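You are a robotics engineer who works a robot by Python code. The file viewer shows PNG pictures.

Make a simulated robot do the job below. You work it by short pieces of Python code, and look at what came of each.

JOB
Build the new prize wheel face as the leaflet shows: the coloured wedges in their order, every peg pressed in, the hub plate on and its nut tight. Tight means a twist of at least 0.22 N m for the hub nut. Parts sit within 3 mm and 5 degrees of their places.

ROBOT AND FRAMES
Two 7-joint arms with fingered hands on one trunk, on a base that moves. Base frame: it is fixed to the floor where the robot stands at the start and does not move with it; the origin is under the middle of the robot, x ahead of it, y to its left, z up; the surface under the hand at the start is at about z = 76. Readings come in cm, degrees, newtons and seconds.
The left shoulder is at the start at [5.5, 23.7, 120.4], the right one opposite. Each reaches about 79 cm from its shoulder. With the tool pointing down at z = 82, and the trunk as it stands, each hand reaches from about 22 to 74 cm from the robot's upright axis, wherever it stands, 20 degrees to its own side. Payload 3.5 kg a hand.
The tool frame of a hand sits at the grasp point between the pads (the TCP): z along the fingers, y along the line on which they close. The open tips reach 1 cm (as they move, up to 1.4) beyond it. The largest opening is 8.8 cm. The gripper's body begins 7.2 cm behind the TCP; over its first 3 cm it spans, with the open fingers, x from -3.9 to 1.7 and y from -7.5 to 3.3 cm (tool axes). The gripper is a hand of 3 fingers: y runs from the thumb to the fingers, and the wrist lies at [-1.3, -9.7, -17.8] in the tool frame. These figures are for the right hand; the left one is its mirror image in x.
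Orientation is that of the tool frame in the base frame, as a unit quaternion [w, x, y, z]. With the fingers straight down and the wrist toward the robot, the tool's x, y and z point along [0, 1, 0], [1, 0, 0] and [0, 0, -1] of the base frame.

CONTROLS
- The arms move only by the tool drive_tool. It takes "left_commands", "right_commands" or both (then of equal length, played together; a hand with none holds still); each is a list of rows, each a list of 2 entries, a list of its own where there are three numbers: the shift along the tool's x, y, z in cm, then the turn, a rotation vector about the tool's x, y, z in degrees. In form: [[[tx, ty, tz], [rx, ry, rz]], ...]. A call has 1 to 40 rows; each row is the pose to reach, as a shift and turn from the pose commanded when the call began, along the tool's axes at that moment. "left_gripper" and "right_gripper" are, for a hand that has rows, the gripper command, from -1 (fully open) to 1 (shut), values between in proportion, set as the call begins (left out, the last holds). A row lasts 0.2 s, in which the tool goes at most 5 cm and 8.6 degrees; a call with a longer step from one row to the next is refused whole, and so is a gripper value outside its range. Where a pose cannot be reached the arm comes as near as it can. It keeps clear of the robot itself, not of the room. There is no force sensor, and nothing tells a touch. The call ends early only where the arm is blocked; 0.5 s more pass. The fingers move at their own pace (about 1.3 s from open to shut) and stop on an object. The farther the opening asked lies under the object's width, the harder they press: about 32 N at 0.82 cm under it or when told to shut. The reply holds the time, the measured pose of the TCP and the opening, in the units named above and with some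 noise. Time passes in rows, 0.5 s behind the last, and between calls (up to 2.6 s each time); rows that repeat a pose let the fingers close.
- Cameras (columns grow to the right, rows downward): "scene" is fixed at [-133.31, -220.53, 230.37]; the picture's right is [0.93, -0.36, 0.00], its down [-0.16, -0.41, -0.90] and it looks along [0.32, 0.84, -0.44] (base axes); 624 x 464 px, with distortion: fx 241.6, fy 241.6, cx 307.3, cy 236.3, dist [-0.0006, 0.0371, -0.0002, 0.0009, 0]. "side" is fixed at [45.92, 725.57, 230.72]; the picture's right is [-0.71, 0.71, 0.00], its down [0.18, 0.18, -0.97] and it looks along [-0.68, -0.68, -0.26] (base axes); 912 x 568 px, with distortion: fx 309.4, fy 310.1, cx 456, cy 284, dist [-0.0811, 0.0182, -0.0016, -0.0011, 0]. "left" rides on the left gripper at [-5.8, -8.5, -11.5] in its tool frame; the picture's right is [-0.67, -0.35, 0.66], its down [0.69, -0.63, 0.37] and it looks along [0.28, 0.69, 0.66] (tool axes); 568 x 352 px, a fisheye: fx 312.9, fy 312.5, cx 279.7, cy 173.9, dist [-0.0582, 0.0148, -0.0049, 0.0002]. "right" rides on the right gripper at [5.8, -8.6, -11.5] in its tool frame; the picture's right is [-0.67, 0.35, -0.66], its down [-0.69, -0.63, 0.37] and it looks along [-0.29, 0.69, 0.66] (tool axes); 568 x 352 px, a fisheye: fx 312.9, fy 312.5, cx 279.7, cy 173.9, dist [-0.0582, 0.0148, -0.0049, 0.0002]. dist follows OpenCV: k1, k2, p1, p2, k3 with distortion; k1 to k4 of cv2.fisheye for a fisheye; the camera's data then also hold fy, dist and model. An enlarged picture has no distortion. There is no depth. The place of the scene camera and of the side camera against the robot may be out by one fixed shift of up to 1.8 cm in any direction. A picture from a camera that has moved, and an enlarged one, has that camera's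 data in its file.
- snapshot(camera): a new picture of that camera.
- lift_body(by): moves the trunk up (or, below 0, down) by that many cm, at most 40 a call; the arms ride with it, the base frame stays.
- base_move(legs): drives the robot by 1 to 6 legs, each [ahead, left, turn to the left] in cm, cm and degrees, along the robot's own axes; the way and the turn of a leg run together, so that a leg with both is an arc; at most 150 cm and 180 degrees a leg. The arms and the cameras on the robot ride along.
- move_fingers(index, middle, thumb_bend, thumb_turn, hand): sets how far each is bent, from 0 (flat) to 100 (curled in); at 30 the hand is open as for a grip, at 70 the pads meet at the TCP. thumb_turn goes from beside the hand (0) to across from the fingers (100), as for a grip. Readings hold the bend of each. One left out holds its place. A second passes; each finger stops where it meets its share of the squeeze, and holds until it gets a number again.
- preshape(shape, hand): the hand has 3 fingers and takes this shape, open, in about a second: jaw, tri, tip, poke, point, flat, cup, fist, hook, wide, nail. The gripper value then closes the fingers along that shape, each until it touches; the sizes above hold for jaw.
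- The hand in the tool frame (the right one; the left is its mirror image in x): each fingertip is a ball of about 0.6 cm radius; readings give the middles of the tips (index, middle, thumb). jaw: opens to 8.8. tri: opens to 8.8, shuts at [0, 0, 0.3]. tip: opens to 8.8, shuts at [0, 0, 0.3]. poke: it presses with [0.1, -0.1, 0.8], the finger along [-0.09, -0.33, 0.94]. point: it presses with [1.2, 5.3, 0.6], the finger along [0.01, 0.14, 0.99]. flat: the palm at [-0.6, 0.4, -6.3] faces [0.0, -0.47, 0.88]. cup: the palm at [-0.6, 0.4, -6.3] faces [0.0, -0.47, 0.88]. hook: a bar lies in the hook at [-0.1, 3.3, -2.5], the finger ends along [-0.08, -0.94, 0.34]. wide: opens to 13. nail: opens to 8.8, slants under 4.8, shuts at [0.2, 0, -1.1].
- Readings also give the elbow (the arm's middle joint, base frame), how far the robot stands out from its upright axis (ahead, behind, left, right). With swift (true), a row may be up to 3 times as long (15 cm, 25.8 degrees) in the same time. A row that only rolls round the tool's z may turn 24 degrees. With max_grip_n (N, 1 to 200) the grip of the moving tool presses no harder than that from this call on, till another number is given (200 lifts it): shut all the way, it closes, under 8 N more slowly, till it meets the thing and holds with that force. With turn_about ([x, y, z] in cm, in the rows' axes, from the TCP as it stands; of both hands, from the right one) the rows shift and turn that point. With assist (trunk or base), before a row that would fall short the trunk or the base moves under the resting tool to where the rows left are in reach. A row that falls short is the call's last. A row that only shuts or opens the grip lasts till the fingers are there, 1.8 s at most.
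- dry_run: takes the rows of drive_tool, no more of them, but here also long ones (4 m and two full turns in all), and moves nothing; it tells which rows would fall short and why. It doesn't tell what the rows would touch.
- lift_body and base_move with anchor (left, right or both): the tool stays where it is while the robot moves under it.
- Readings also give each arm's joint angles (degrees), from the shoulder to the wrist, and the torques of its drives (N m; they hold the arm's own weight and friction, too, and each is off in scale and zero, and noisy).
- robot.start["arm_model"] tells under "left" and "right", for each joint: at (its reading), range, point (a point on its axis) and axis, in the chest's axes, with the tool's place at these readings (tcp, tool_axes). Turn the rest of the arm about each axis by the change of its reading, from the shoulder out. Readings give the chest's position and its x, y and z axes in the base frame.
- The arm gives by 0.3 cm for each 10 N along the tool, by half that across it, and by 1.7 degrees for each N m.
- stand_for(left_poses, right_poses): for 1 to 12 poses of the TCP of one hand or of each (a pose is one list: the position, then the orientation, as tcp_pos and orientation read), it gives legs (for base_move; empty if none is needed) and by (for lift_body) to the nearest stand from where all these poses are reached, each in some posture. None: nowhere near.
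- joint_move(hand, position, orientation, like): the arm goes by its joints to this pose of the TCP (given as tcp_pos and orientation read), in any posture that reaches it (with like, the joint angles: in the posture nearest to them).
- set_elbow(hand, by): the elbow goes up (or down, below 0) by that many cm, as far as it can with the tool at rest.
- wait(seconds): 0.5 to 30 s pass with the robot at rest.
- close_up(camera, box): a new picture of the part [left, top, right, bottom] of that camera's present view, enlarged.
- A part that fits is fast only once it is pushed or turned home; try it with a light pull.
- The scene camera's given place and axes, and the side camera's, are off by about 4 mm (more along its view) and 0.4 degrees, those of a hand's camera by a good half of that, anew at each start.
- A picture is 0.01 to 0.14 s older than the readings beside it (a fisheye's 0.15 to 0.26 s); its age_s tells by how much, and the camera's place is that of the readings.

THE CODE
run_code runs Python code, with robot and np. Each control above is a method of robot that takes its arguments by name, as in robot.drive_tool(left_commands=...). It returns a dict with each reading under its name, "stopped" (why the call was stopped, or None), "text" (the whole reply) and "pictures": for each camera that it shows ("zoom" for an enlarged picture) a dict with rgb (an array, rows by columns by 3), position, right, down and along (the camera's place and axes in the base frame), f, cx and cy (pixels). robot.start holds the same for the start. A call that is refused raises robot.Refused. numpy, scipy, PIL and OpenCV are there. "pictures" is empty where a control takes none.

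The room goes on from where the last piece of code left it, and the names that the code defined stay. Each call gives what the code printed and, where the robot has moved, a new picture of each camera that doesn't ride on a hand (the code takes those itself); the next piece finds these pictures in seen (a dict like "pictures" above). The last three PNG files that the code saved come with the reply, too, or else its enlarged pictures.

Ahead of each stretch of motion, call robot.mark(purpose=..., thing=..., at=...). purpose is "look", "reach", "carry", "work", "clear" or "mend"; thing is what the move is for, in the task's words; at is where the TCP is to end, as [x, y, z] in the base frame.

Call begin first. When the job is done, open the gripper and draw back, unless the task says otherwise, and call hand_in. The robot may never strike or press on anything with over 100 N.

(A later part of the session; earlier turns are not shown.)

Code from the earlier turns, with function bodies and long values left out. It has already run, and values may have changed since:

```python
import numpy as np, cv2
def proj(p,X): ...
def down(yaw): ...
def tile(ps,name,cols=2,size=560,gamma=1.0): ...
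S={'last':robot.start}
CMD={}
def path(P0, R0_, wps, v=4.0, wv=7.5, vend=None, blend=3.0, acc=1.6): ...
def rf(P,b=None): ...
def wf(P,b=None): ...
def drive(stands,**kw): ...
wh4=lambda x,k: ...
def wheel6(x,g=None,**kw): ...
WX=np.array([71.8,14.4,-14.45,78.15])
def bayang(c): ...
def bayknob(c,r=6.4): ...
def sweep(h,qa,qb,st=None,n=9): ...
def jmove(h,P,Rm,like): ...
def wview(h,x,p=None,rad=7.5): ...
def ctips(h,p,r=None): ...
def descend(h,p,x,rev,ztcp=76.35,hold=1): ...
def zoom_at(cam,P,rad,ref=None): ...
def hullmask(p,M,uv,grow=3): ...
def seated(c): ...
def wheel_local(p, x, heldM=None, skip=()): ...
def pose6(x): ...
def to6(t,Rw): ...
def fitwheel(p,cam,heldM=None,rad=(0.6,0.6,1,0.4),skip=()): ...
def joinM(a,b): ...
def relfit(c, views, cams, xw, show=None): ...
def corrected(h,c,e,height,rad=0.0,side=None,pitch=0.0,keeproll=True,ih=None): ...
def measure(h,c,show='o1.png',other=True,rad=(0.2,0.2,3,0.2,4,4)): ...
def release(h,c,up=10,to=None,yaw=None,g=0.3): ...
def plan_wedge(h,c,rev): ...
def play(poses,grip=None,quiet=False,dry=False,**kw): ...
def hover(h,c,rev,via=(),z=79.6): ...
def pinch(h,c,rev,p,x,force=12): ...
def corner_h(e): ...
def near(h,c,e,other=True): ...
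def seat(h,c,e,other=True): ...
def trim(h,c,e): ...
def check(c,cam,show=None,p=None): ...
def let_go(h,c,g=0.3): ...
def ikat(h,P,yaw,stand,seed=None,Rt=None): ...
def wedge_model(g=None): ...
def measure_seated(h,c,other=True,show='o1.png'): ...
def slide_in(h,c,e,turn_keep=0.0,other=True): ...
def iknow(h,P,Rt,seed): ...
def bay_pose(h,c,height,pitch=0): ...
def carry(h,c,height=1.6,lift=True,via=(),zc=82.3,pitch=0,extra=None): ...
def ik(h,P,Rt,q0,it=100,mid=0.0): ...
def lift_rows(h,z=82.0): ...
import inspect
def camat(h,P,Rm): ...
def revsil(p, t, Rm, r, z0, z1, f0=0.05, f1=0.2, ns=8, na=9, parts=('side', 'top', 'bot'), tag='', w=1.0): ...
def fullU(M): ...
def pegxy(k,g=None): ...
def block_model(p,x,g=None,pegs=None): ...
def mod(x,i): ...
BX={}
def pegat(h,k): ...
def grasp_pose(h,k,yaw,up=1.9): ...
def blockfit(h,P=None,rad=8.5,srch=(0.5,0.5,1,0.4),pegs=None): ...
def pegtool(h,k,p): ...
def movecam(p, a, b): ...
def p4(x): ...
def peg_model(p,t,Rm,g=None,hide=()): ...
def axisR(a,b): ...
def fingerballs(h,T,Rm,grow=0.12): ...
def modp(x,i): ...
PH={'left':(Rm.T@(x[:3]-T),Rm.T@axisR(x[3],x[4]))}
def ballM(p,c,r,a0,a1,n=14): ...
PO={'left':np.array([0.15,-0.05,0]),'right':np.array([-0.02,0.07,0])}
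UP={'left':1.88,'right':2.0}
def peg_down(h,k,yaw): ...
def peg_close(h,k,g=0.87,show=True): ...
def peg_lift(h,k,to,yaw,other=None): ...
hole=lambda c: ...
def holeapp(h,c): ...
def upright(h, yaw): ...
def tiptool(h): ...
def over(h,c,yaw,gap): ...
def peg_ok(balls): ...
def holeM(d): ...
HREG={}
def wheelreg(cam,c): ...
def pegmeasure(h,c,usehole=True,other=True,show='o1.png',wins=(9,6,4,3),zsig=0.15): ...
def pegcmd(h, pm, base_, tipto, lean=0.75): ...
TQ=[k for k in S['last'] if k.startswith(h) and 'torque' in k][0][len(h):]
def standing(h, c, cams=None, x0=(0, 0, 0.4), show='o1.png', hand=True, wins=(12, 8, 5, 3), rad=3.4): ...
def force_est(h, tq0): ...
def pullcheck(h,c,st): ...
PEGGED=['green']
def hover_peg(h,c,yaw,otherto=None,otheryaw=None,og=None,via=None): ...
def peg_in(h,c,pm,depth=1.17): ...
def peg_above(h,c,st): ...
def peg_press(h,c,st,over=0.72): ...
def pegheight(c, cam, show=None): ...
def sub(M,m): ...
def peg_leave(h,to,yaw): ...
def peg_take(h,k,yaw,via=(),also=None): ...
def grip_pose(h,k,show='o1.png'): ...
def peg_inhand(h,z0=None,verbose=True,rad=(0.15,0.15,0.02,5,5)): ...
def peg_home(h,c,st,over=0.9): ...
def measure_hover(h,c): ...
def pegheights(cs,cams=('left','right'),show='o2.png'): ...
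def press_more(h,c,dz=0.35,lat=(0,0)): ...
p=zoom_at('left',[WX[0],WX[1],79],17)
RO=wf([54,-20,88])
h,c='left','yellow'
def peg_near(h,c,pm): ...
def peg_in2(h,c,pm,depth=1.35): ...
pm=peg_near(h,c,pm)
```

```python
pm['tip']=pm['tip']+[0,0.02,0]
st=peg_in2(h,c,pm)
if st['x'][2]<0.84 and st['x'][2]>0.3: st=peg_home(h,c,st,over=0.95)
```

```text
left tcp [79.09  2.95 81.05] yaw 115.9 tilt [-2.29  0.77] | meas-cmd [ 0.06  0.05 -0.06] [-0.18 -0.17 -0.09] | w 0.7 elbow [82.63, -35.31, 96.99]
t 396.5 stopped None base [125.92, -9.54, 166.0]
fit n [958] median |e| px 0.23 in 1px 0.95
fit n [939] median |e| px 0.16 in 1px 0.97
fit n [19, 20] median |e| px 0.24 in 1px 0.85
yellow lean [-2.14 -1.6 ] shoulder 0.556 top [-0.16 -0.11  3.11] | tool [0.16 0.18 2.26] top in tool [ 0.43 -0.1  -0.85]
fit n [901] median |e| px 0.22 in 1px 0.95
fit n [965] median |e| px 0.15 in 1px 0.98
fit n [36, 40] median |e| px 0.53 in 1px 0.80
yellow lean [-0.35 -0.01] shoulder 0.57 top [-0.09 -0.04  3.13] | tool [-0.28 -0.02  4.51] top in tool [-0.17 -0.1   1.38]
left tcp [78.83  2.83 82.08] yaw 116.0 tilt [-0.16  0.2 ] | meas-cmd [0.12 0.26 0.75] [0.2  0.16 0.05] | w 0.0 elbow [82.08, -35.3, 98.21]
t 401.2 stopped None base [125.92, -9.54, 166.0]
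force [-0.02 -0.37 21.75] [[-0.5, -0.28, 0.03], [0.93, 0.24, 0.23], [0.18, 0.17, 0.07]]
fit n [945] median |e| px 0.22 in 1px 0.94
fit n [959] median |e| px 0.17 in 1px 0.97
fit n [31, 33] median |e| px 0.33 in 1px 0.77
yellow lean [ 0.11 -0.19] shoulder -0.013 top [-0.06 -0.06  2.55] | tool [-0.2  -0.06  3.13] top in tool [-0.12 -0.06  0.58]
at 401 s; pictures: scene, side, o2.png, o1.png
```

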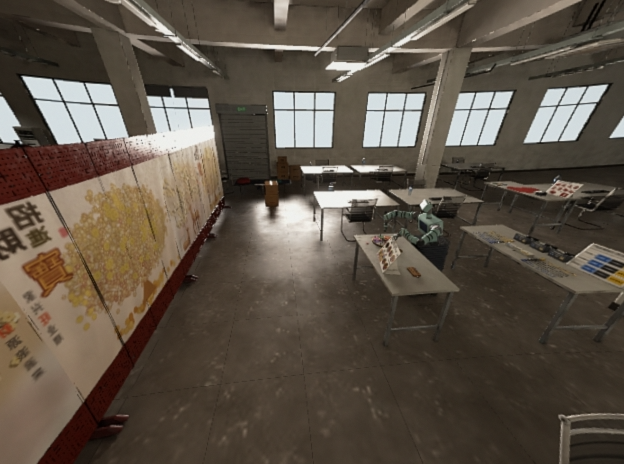

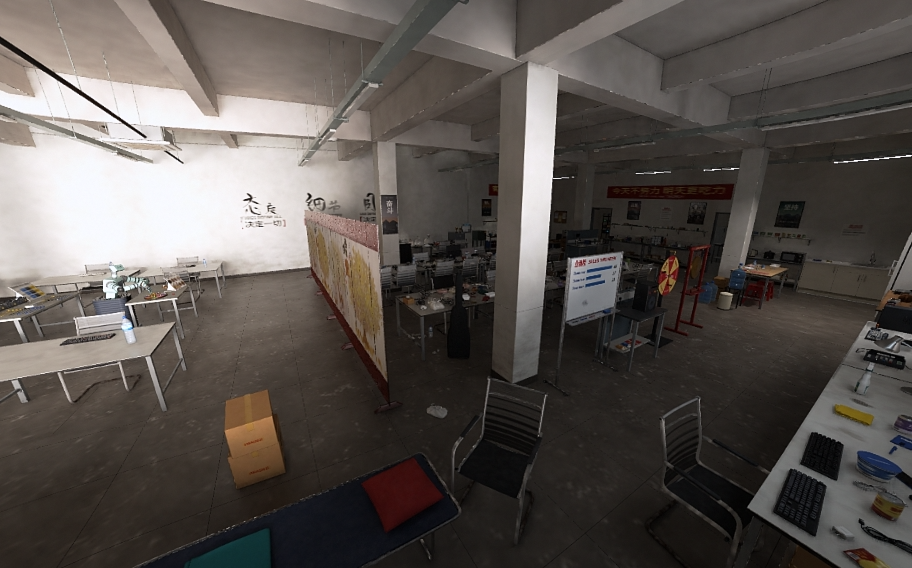

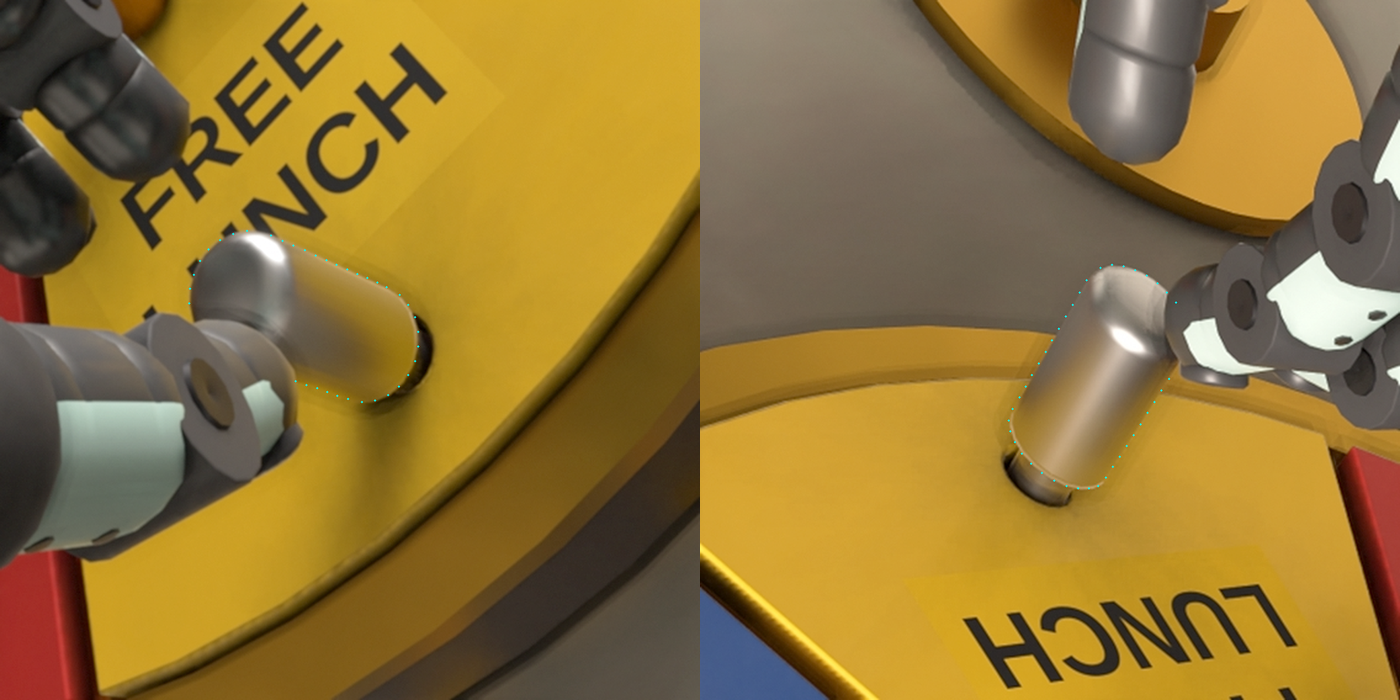

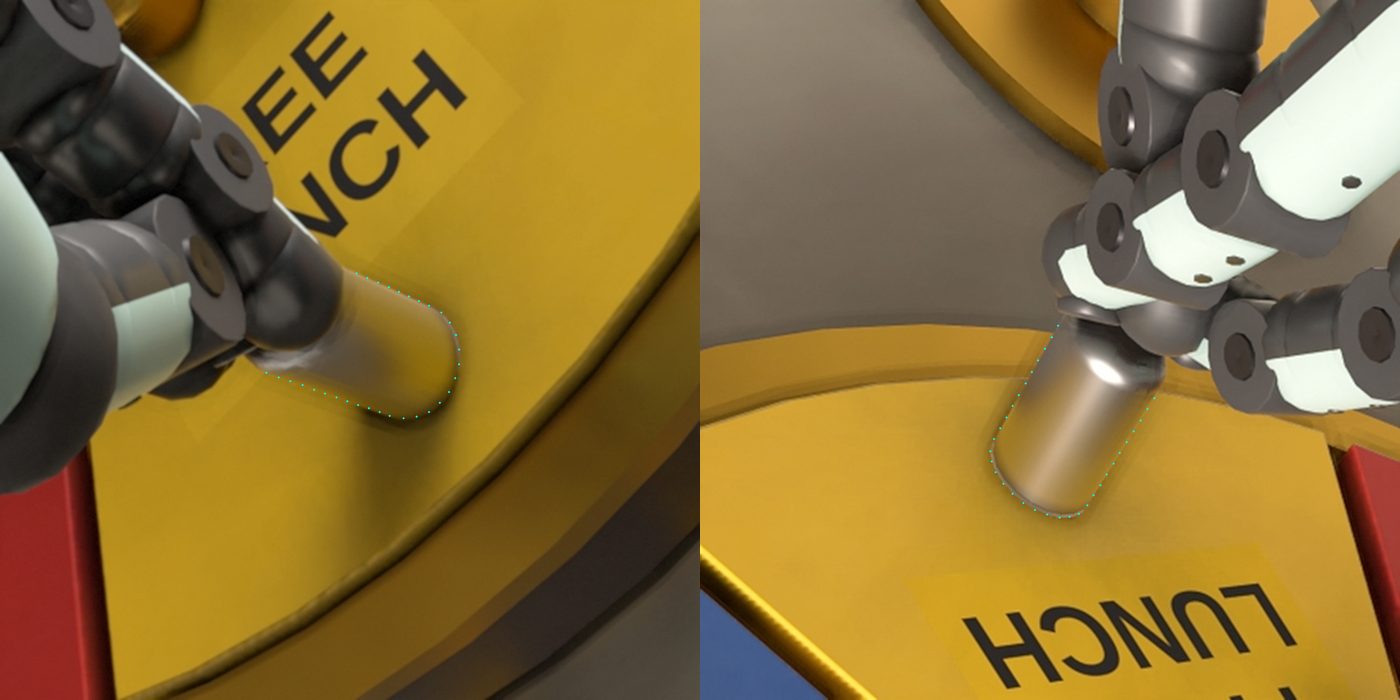

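```python
PEGGED.append('yellow')
ps=peg_leave('left',wf([53,12,88]),166-45); pr=[CMD['right']]*3+path(*CMD['right'],[(wf([53,-13,88]),down(166+58))],v=1.6,acc=0.8); play({'left':ps,'right':pr})
robot.mark(purpose='reach',thing='pegs',at=[float(a) for a in pegat('left',(0,2))+[0,0,8]])
drive([(124.8,-30.2,166.0)])
for cam in('left','right'): p=blockfit(cam,srch=(1.0,1.0,1.5,0.4)); print(BX[cam],rf(pegat(cam,(0,2))))
exec(inspect.getsource(peg_take).replace(">0.09",">0.13"))
peg_take('left',(0,2),166-45); gp=grip_pose('left',(0,2))
```

```text
left tcp [71.69 -8.25 87.98] yaw 121.0 tilt [0. 0.] | meas-cmd [ 0.1   0.11 -0.02] [ 0.    0.   -0.04] | w 0.0 elbow [84.32, -44.41, 103.6]
right tcp [77.44 15.74 87.84] yaw -136.1 tilt [-0.13 -0.32] | meas-cmd [-0.2  -0.16 -0.16] [-0.32  0.13 -0.05] | w 0.0 elbow [106.13, 41.17, 102.34]
t 403.5 stopped None base [125.92, -9.54, 166.0]
legs [[-0.31, 51.41, 0.0]]
at v,u [124.98 -30.27] heading 165.7 stopped None t 406.6
fit n [133] median |e| px 0.23 in 1px 0.92
[ 57.73 -56.09 -14.46  78.25] [53.34 12.28 78.25]
fit n [144] median |e| px 0.21 in 1px 0.90
[ 57.44 -56.62 -14.78  77.98] [53.5  12.87 77.98]
fit n [131] median |e| px 0.22 in 1px 0.95
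fit n [123] median |e| px 0.15 in 1px 0.94
peg in tool [ 0.42 -0.21  1.87] off [ 0.25 -0.11 -0.01]
trimmed
0.87 [[-0.52, 0.71, 0.24], [0.97, 1.01, 0.33], [0.04, -0.77, 0.08]]
fit n [119] median |e| px 0.19 in 1px 0.88
[ 0.2  -0.1   1.92]
fit n [134] median |e| px 0.21 in 1px 0.85
fit n [120] median |e| px 0.18 in 1px 0.87
fit n [132] median |e| px 0.17 in 1px 0.89
fit n [22, 24] median |e| px 0.35 in 1px 0.80
hole [ 0.2  -0.1   1.92] foot [ 0.19 -0.08  1.87] lean [1.53 2.47] at the tips [ 0.23 -0.01  0.3 ]
at 410 s; pictures: scene, side, o1.png
```

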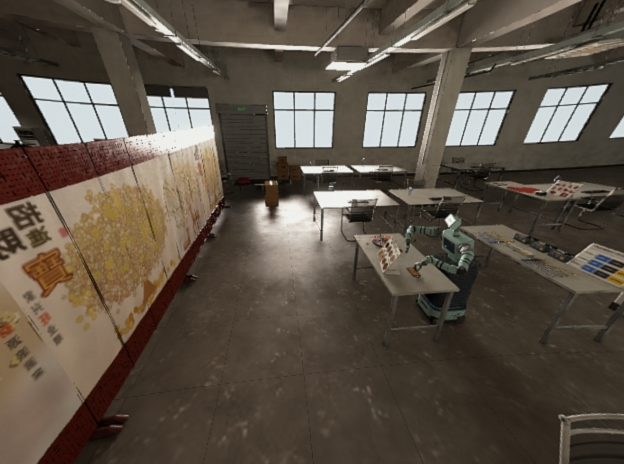

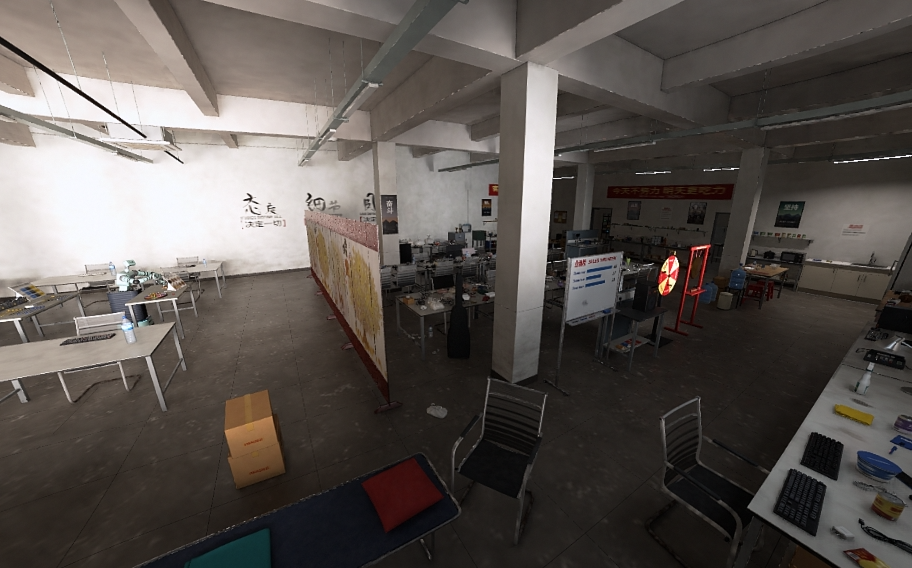

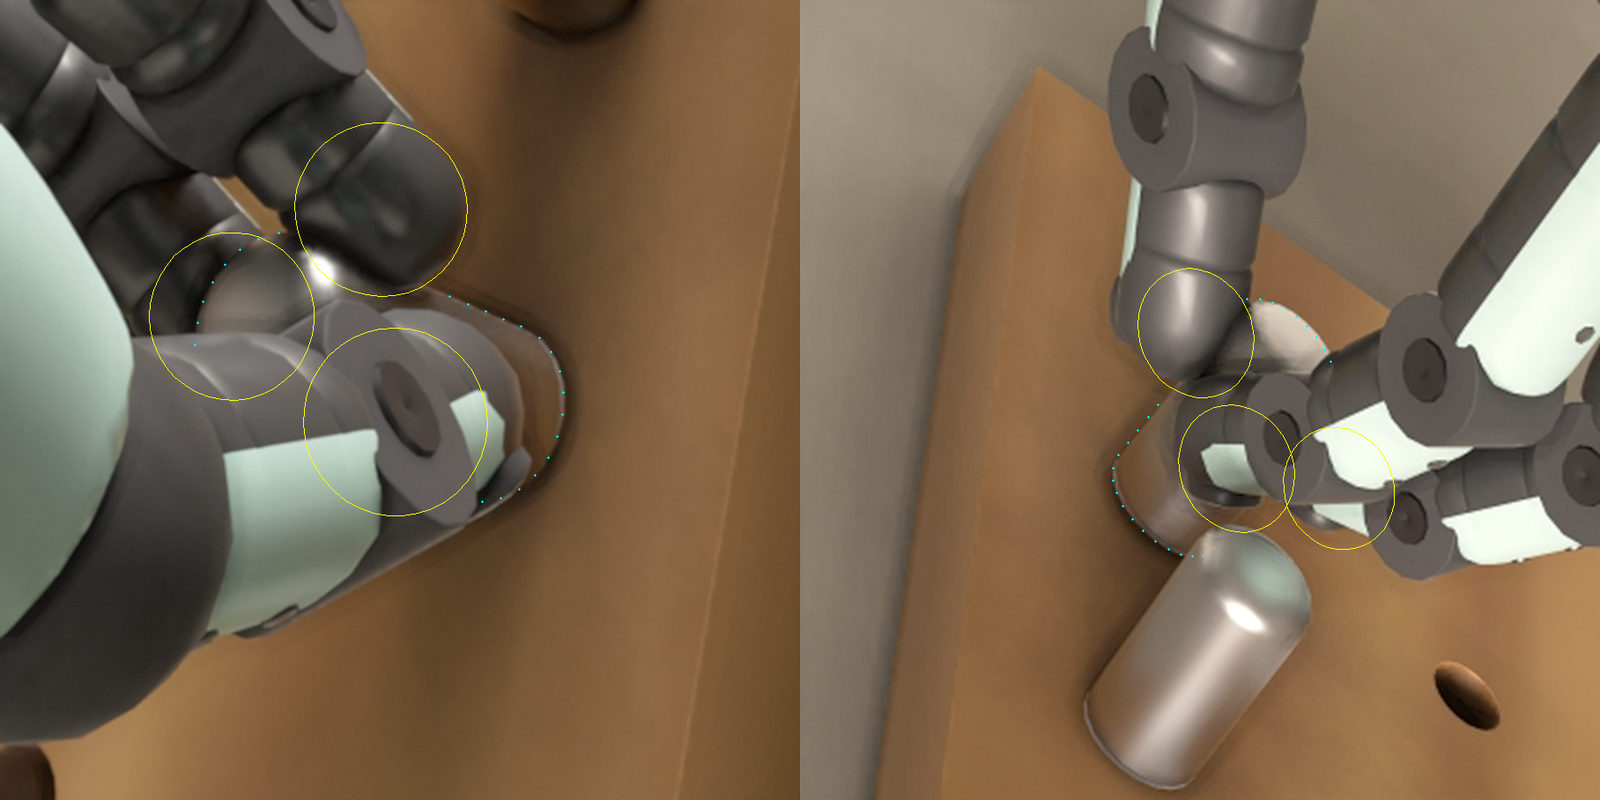

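```python
PH['left']=gp; PO['right']=np.array([-0.03,0.15,0]); UP['right']=1.92
Pg,Rg=grasp_pose('right',(0,1),166+45,UP['right'])
po=path(*CMD['right'],[(Pg+[0,0,7]+Rg@[0,-2,0],Rg),(Pg+[0,0,4.5],Rg)],v=3,acc=1.2,blend=2); po=[CMD['right']]*1+po+[po[-1]]*2
peg_lift('left',(0,2),wf([51,26,88]),166-52,other=po)
peg_take('right',(0,1),166+45); gp=grip_pose('right',(0,1))
```

```text
left tcp [ 58.07 -72.28  88.09] yaw 114.1 tilt [ 0.02 -0.11] | meas-cmd [-0.04 -0.1   0.09] [-0.11 -0.02  0.13] | w 0.94 elbow [79.61, -103.48, 106.97]
right tcp [ 59.81 -55.9   84.13] yaw -149.1 tilt [-0.24  0.27] | meas-cmd [-0.07 -0.23 -0.16] [ 0.27  0.24 -0.08] | w 0.0 elbow [81.8, -24.61, 100.41]
t 414.3 stopped None base [113.95, -59.59, 165.7]
0.94 [[-0.55, 0.51, 0.27], [0.97, 1.01, 0.33], [0.03, -0.82, 0.18]]
fit n [104] median |e| px 0.14 in 1px 0.95
fit n [96] median |e| px 0.14 in 1px 0.95
peg in tool [0.11 0.25 2.05] off [0.14 0.1  0.13]
trimmed
0.94 [[0.5, 0.88, 0.32], [-0.92, 0.78, 0.28], [-0.02, -1.03, 0.2]]
fit n [90] median |e| px 0.11 in 1px 0.88
[0.04 0.17 1.97]
fit n [85] median |e| px 0.21 in 1px 0.85
fit n [88] median |e| px 0.13 in 1px 0.84
fit n [87] median |e| px 0.21 in 1px 0.87
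fit n [20, 28] median |e| px 0.61 in 1px 0.69
hole [0.04 0.17 1.97] foot [0.06 0.24 1.93] lean [-3.91  2.13] at the tips [-0.05  0.3   0.3 ]
at 418 s; pictures: scene, side, o1.png
```

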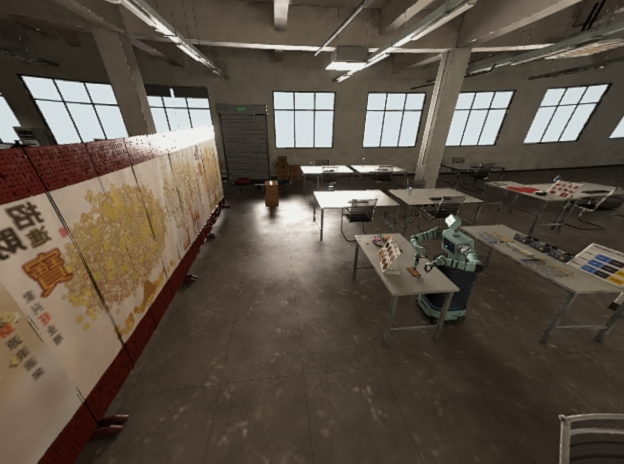

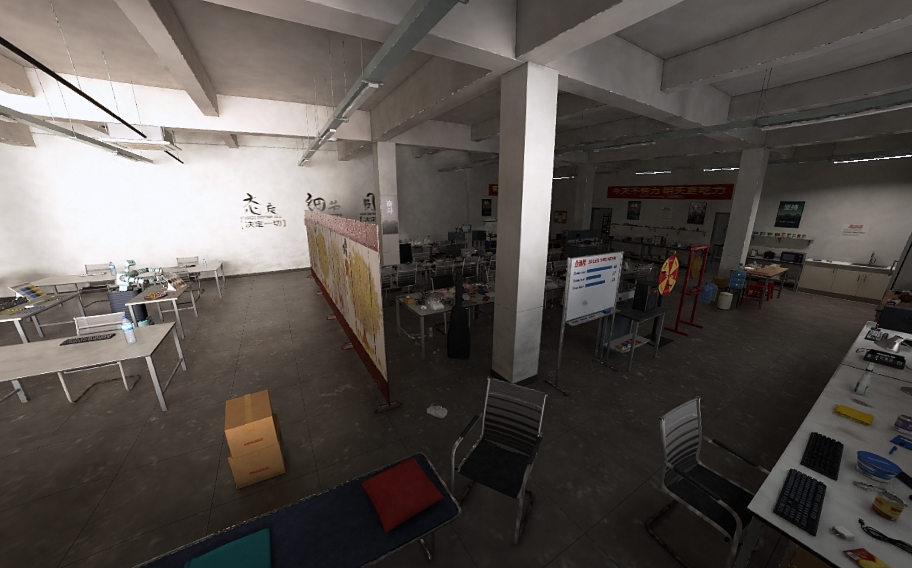

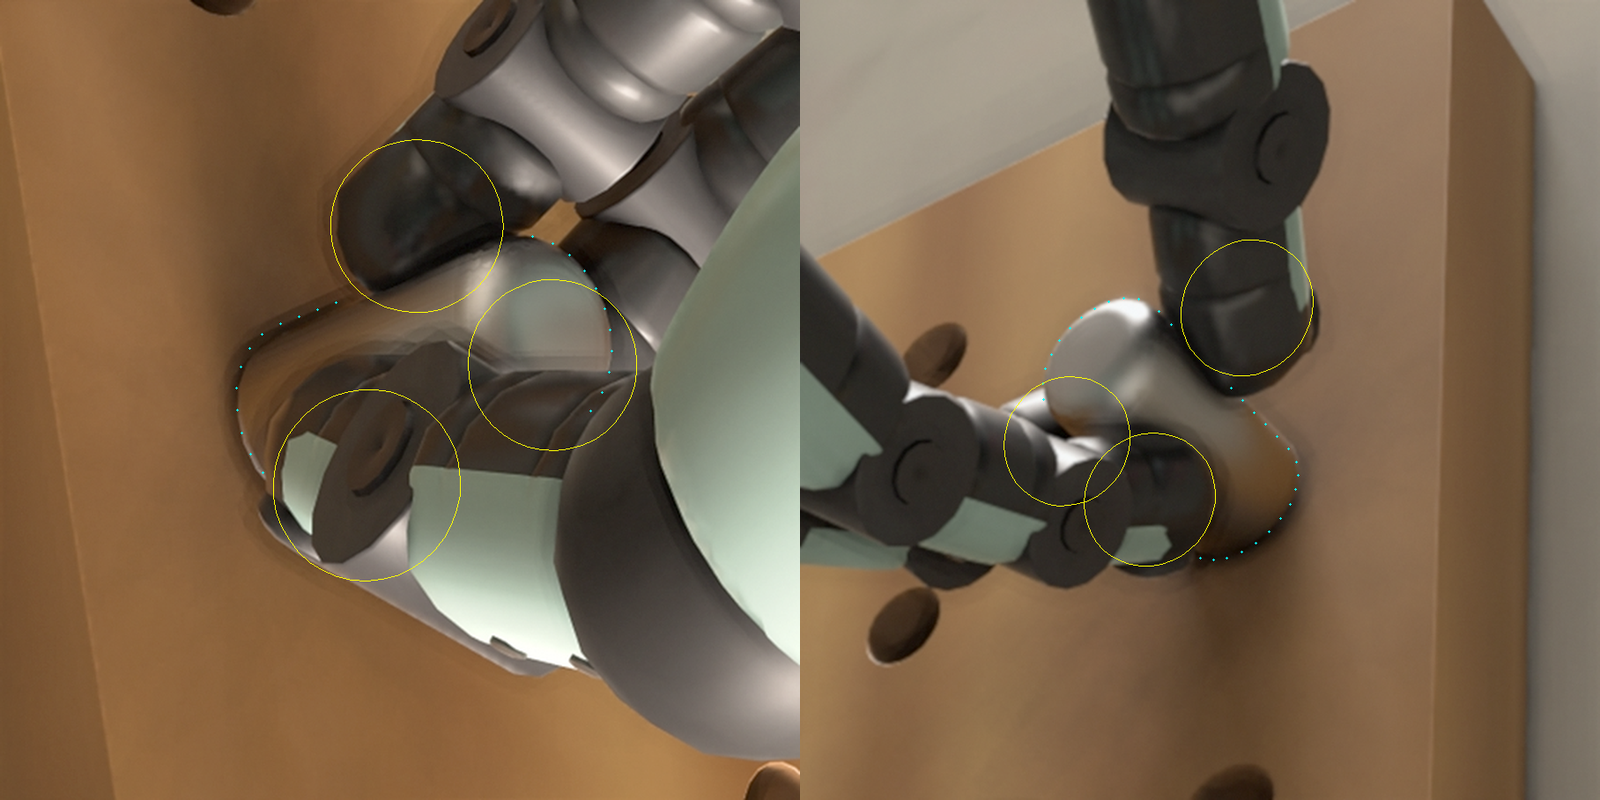

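```python
PH['right']=gp
peg_lift('right',(0,1),wf([51,-3,88]),166+45)
ims=[peg_inhand('left'),peg_inhand('right')]; tile(ims,'o1.png',size=700); print(S['last']['left_fingertips'],S['last']['left_grip_width'])
```

```text
right tcp [ 65.3  -44.18  88.  ] yaw -149.1 tilt [-0.04  0.16] | meas-cmd [ 0.03 -0.1   0.  ] [ 0.16  0.04 -0.08] | w 0.74 elbow [87.8, -13.38, 102.53]
t 421.5 stopped None base [113.95, -59.59, 165.7]
0.74 [[0.49, 0.78, 0.33], [-0.92, 0.78, 0.28], [-0.02, -1.03, 0.2]]
fit n [38] median |e| px 0.28 in 1px 0.97
left foot [ 0.11 -0.17  1.87] lean deg [ 2.61 -0.37] tip [ 0.03 -0.16  3.43] at the tips [ 0.18 -0.18  0.3 ]
fit n [42] median |e| px 0.23 in 1px 0.98
right foot [0.06 0.2  1.92] lean deg [-3.64  1.13] tip [0.16 0.17 3.48] at the tips [-0.05  0.23  0.3 ]
[[-0.52, 0.74, 0.29], [0.88, 0.97, 0.32], [0.05, -0.89, 0.14]] 0.57
at 421 s; pictures: scene, side, o1.png
```

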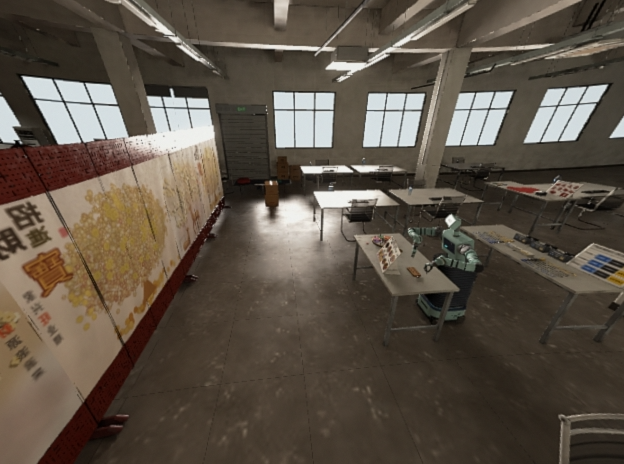

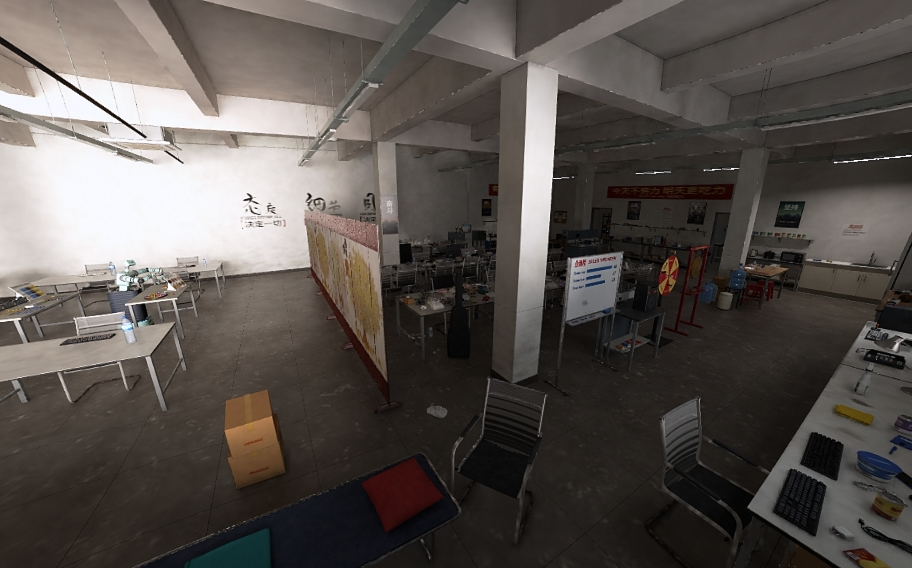

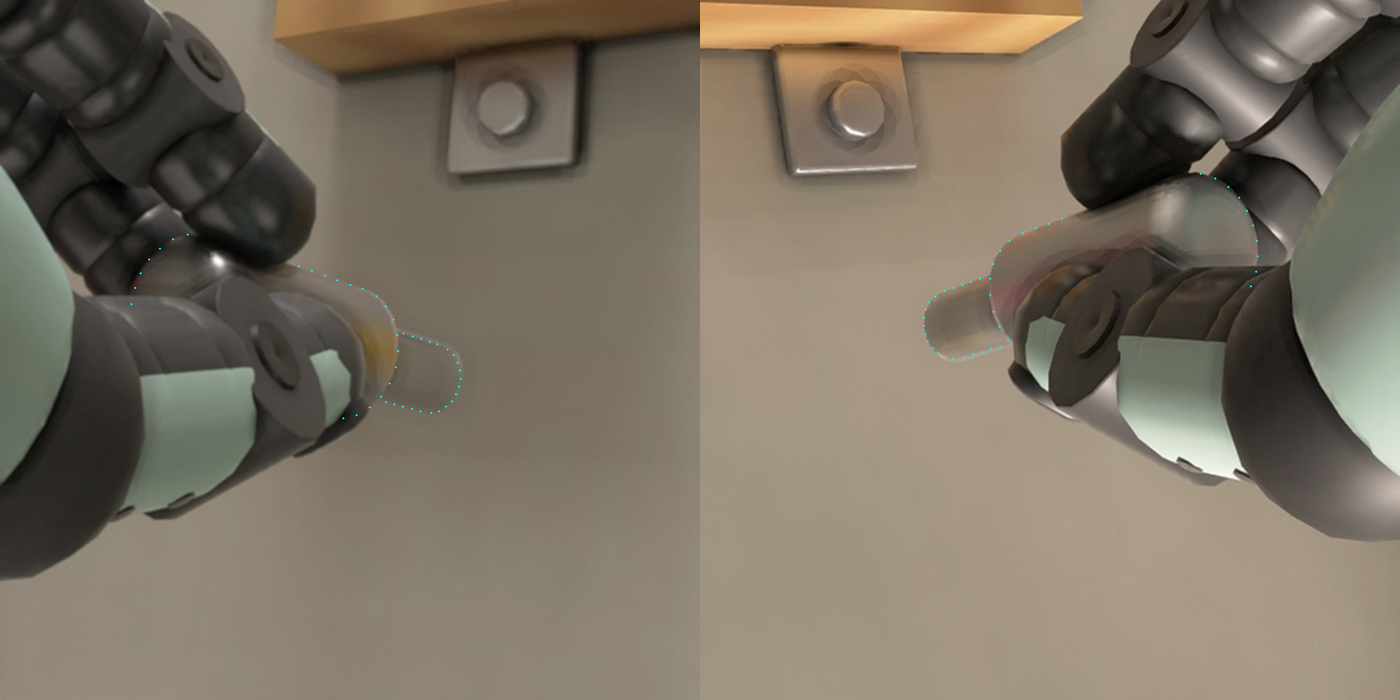

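```python
robot.mark(purpose='carry',thing='pegs',at=[float(a) for a in hole('orange')+[0,0,7]])
drive([(126.0,31,166.0)])
p=zoom_at('right',[WX[0]+4,WX[1],79],17); xw,Ml=fitwheel(p,'right',rad=(1.0,1.0,1,0.4)); print(xw)
peg_inhand('right'); print(rf(hole('orange')),rf(hole('blue')))
LO=wf([49,rf(hole('orange'))[1]+21,88]); print(proj(camat('left',LO,down(166-60)),hole('orange')))
hover_peg('right','orange',166+45,LO,166-60)
h,c='right','orange'; pm=measure_hover(h,c); print(S['last']['right_joint angles'])
```

```text
legs [[-0.86, -61.26, 0.3]]
at v,u [125.22  30.51] heading 167.0 stopped None t 425.5
fit n [1055] median |e| px 0.16 in 1px 0.97
[ 71.71  14.14 -14.29  78.11  -0.13   0.01]
fit n [44] median |e| px 0.34 in 1px 0.73
right foot [0.   0.15 1.92] lean deg [-1.65  1.66] tip [0.05 0.11 3.48] at the tips [-0.04  0.2   0.3 ]
[ 49.23 -11.16  78.95] [45.52 -1.52 78.95]
[[343.62  57.93]]
11 rows: every row is in reach
right tcp [83.48 21.29 83.74] yaw -149.1 tilt [-2.09  0.26] | meas-cmd [-0.05  0.19  0.08] [-0.3  -0.18 -0.07] | w 0.74 elbow [109.73, 49.84, 100.81]
left tcp [78.96  0.96 87.88] yaw 106.0 tilt [-0.03  0.23] | meas-cmd [ 0.04  0.21 -0.12] [ 0.23  0.03 -0.02] | w 0.6 elbow [87.96, -36.69, 103.33]
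t 427.8 stopped None base [128.88, -0.7, 167.0]
fit n [929] median |e| px 0.20 in 1px 0.95
fit n [757] median |e| px 0.22 in 1px 0.96
  wedge hole off right [-0.02 -0.01]
  wedge hole off left [-0.01 -0.06]
fit n [40, 52] median |e| px 0.41 in 1px 0.84
right orange tip [-0.03 -0.05  1.53] foot [-0.05 -0.07  3.09] lean [-0.54 -0.55] | in hand [-0.01  0.15  1.95] [-1.43  2.38]
fit n [918] median |e| px 0.20 in 1px 0.95
fit n [762] median |e| px 0.23 in 1px 0.96
fit n [40, 51] median |e| px 0.51 in 1px 0.78
right orange tip [-0.03 -0.03  1.51] foot [-0.05 -0.04  3.07] lean [-0.69 -0.58] | in hand [-0.02  0.16  1.98] [-1.48  2.53]
[67.3, 63.2, -55.8, 123.3, 75.9, -69.7, 52.2]
at 428 s; pictures: scene, side, o1.png
```

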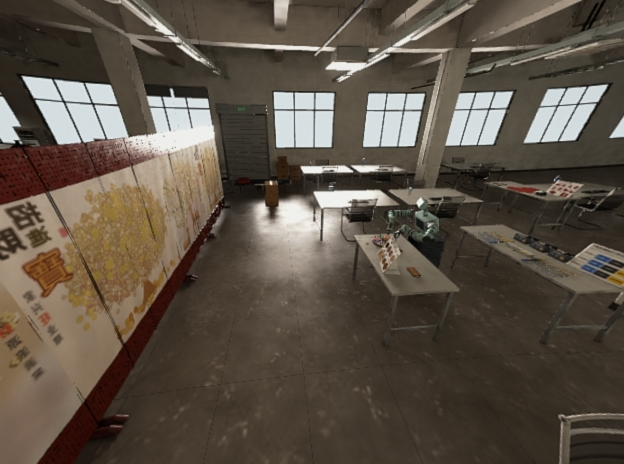

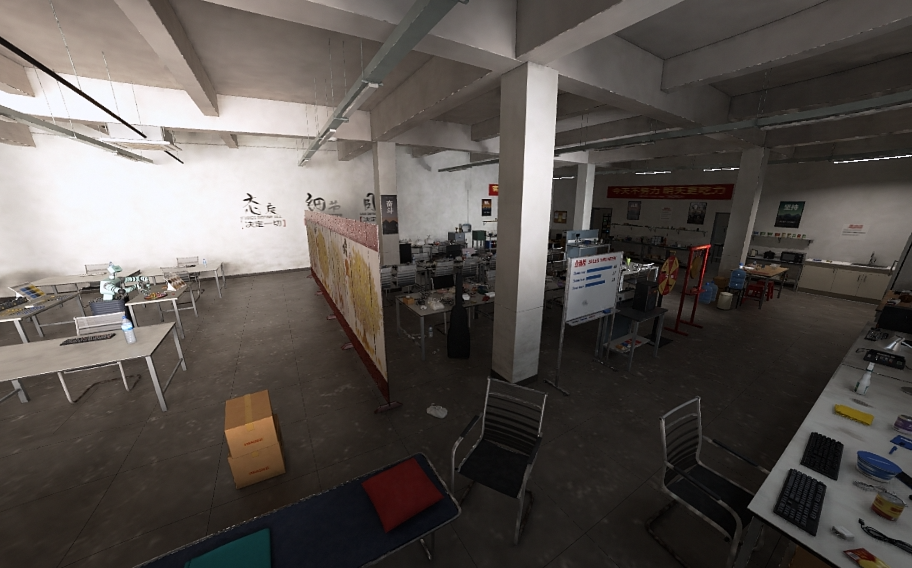

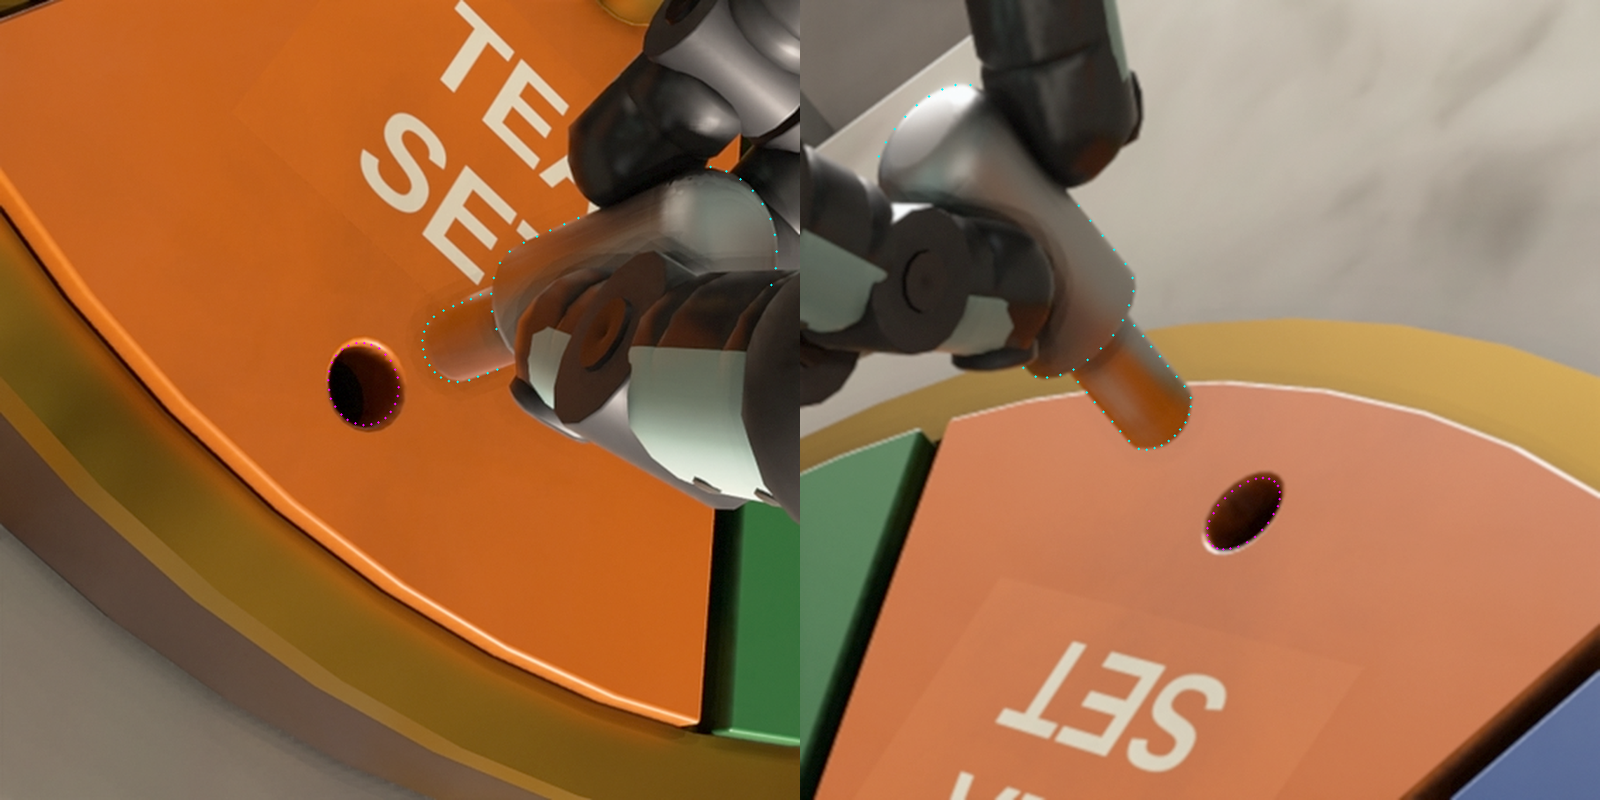

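```python
st=peg_in(h,c,pm,depth=1.35)
if 0.3<st['x'][2]<0.84: st=peg_home(h,c,st,over=0.95)
```

```text
right tcp [83.55 21.2  81.05] yaw -149.2 tilt [-2.97  0.11] | meas-cmd [-0.06  0.01  0.25] [-0.03  0.18 -0.22] | w 0.85 elbow [110.24, 49.93, 98.94]
t 430.5 stopped None base [128.88, -0.7, 167.0]
fit n [956] median |e| px 0.21 in 1px 0.97
fit n [734] median |e| px 0.22 in 1px 0.95
fit n [16, 24] median |e| px 0.31 in 1px 0.95
orange lean [-0.21 -0.04] shoulder 0.527 top [-0.01 -0.04  3.09] | tool [0.33 0.06 2.43] top in tool [-0.11  0.37 -0.64]
fit n [951] median |e| px 0.19 in 1px 0.93
fit n [741] median |e| px 0.21 in 1px 0.95
fit n [33, 47] median |e| px 0.42 in 1px 0.80
orange lean [ 0.47 -0.34] shoulder 0.549 top [ 0.02 -0.06  3.11] | tool [-0.26  0.38  4.68] top in tool [ 0.52 -0.01  1.57]
right tcp [83.19 21.31 82.08] yaw -149.2 tilt [-0.27 -0.24] | meas-cmd [-0.19 -0.09  0.87] [-0.24  0.27 -0.2 ] | w 0.01 elbow [109.26, 49.97, 100.14]
t 436.0 stopped None base [128.88, -0.7, 167.0]
force [-2.71  0.18 20.08] [[0.55, -0.18, 0.12], [-1.03, -0.05, 0.16], [-0.23, 0.27, 0.02]]
fit n [952] median |e| px 0.19 in 1px 0.94
fit n [732] median |e| px 0.20 in 1px 0.94
fit n [33, 33] median |e| px 0.36 in 1px 0.89
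orange lean [ 1.28 -0.92] shoulder 0.079 top [ 0.05 -0.1   2.64] | tool [-0.17  0.13  3.53] top in tool [ 0.31 -0.08  0.89]
at 436 s; pictures: scene, side, o2.png, o1.png
```

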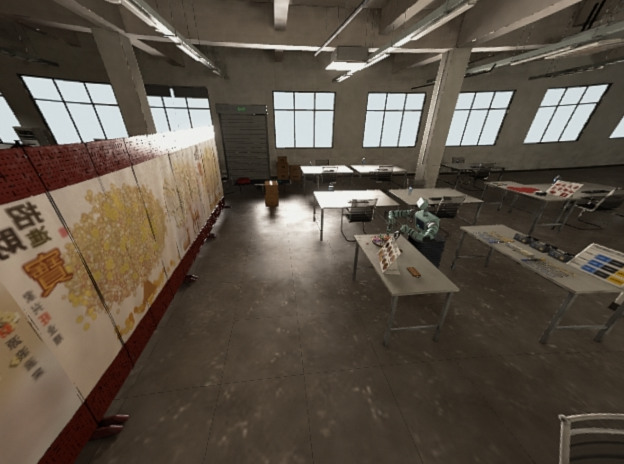

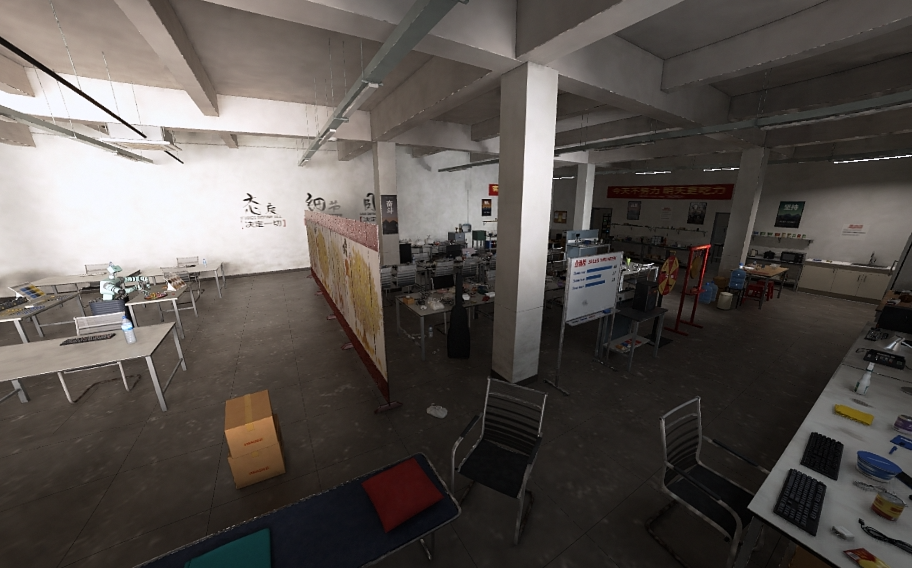

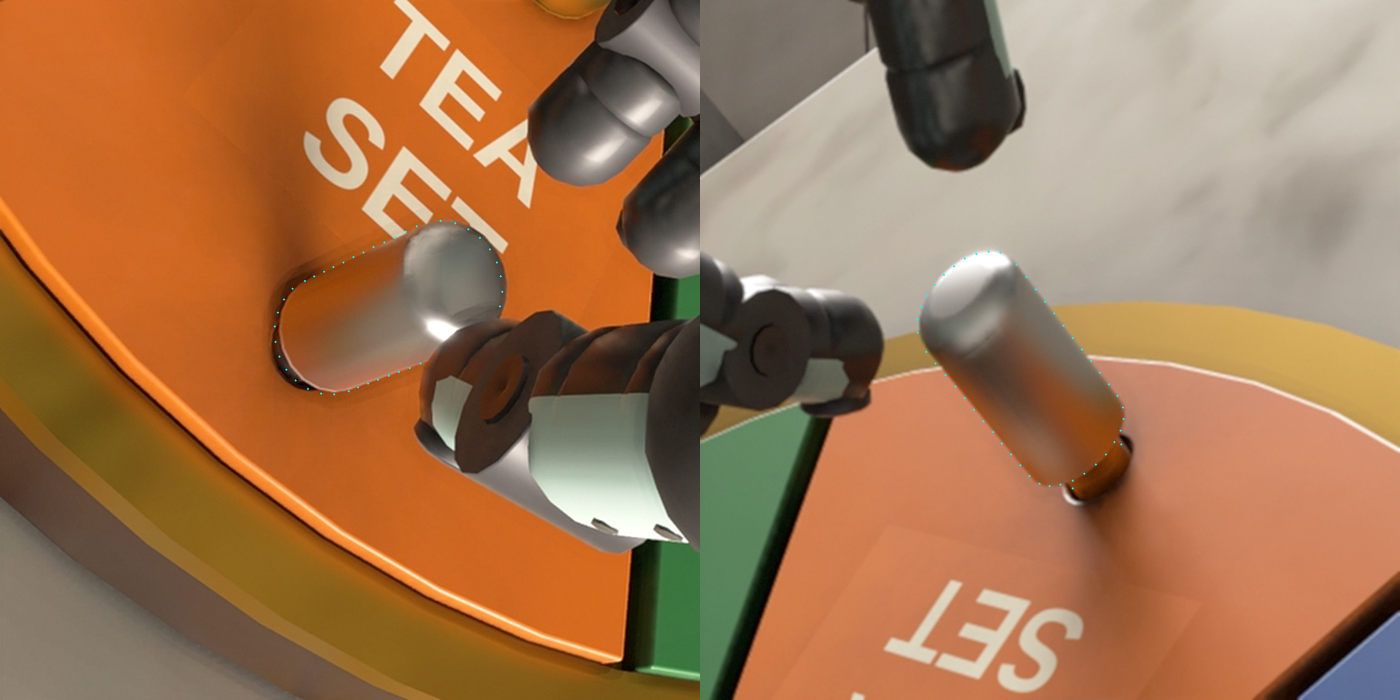

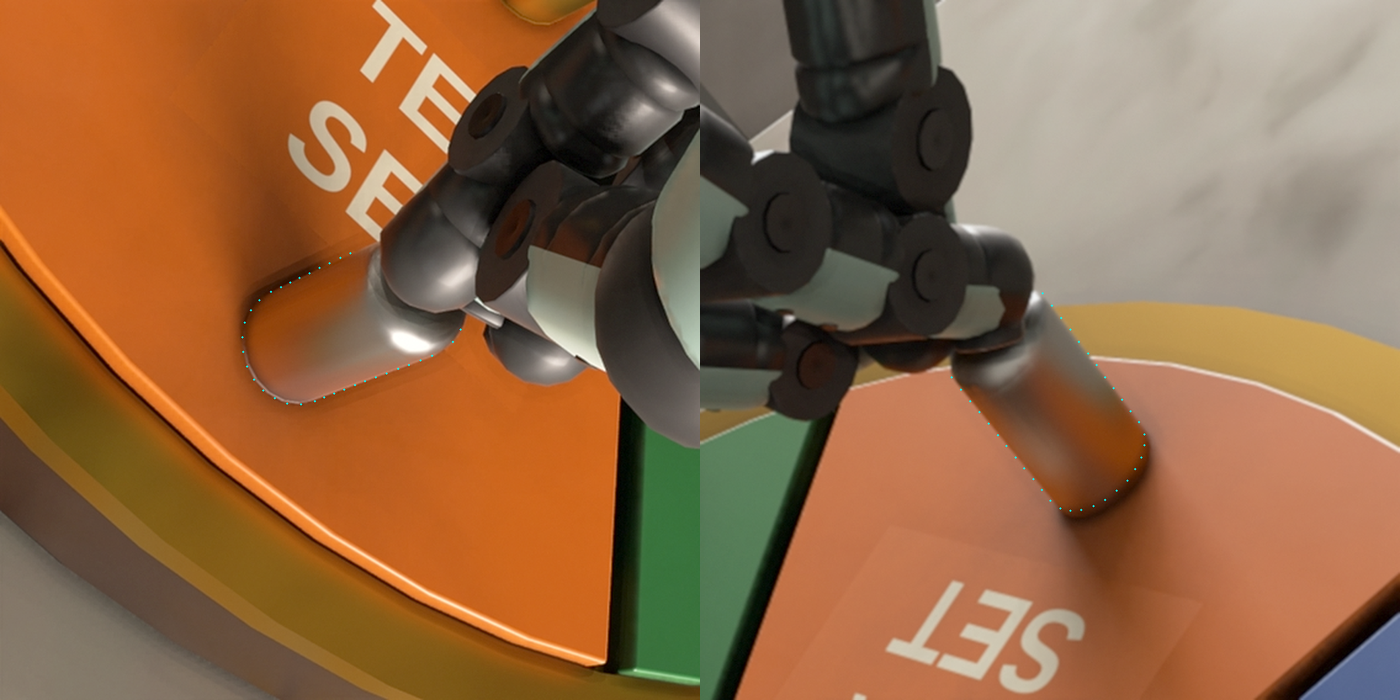

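```python
PEGGED.append('orange')
p=zoom_at('left',[WX[0]+4,WX[1],79],17); xw,Ml=fitwheel(p,'left',rad=(0.7,0.7,1,0.4)); peg_inhand('left')
RO=wf([51,-23,88]); print(proj(camat('right',RO,down(166+62)),[hole('blue'),[WX[0],WX[1],82]]))
hover_peg('left','blue',166-52,RO,166+62)
h,c='left','blue'; pm=measure_hover(h,c); print(S['last']['left_joint angles'])
```

```text
fit n [883] median |e| px 0.28 in 1px 0.94
fit n [42] median |e| px 0.24 in 1px 0.88
left foot [ 0.13 -0.29  1.87] lean deg [0.39 0.08] tip [ 0.12 -0.3   3.43] at the tips [ 0.14 -0.29  0.3 ]
[[172.03  33.06]
 [289.57  72.99]]
12 rows: every row is in reach
left tcp [85.35 11.74 83.72] yaw 114.0 tilt [-0.34 -0.07] | meas-cmd [0.08 0.19 0.05] [ 0.02 -0.05  0.01] | w 0.6 elbow [84.62, -26.26, 99.59]
right tcp [84.53 33.27 87.98] yaw -132.1 tilt [-0.19 -0.17] | meas-cmd [ 0.17  0.09 -0.02] [-0.17  0.19 -0.09] | w 0.01 elbow [116.43, 53.83, 105.95]
t 438.5 stopped None base [128.88, -0.7, 167.0]
fit n [763] median |e| px 0.18 in 1px 0.91
fit n [1073] median |e| px 0.16 in 1px 0.97
  wedge hole off left [ 0.03 -0.04]
  wedge hole off right [0.05 0.04]
fit n [38, 46] median |e| px 0.48 in 1px 0.76
left blue tip [0.09 0.39 1.21] foot [0.08 0.38 2.77] lean [-0.32 -0.49] | in hand [ 0.16 -0.23  1.95] [ 0.8  -0.12]
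fit n [759] median |e| px 0.18 in 1px 0.91
fit n [1072] median |e| px 0.17 in 1px 0.97
fit n [39, 47] median |e| px 0.34 in 1px 0.81
left blue tip [0.07 0.36 1.17] foot [0.05 0.35 2.73] lean [-0.63 -0.26] | in hand [ 0.17 -0.21  1.99] [1.   0.19]
[78.5, 42.5, -64.7, 119.1, 74.7, -78.9, 63.4]
at 439 s; pictures: scene, side, o1.png
```

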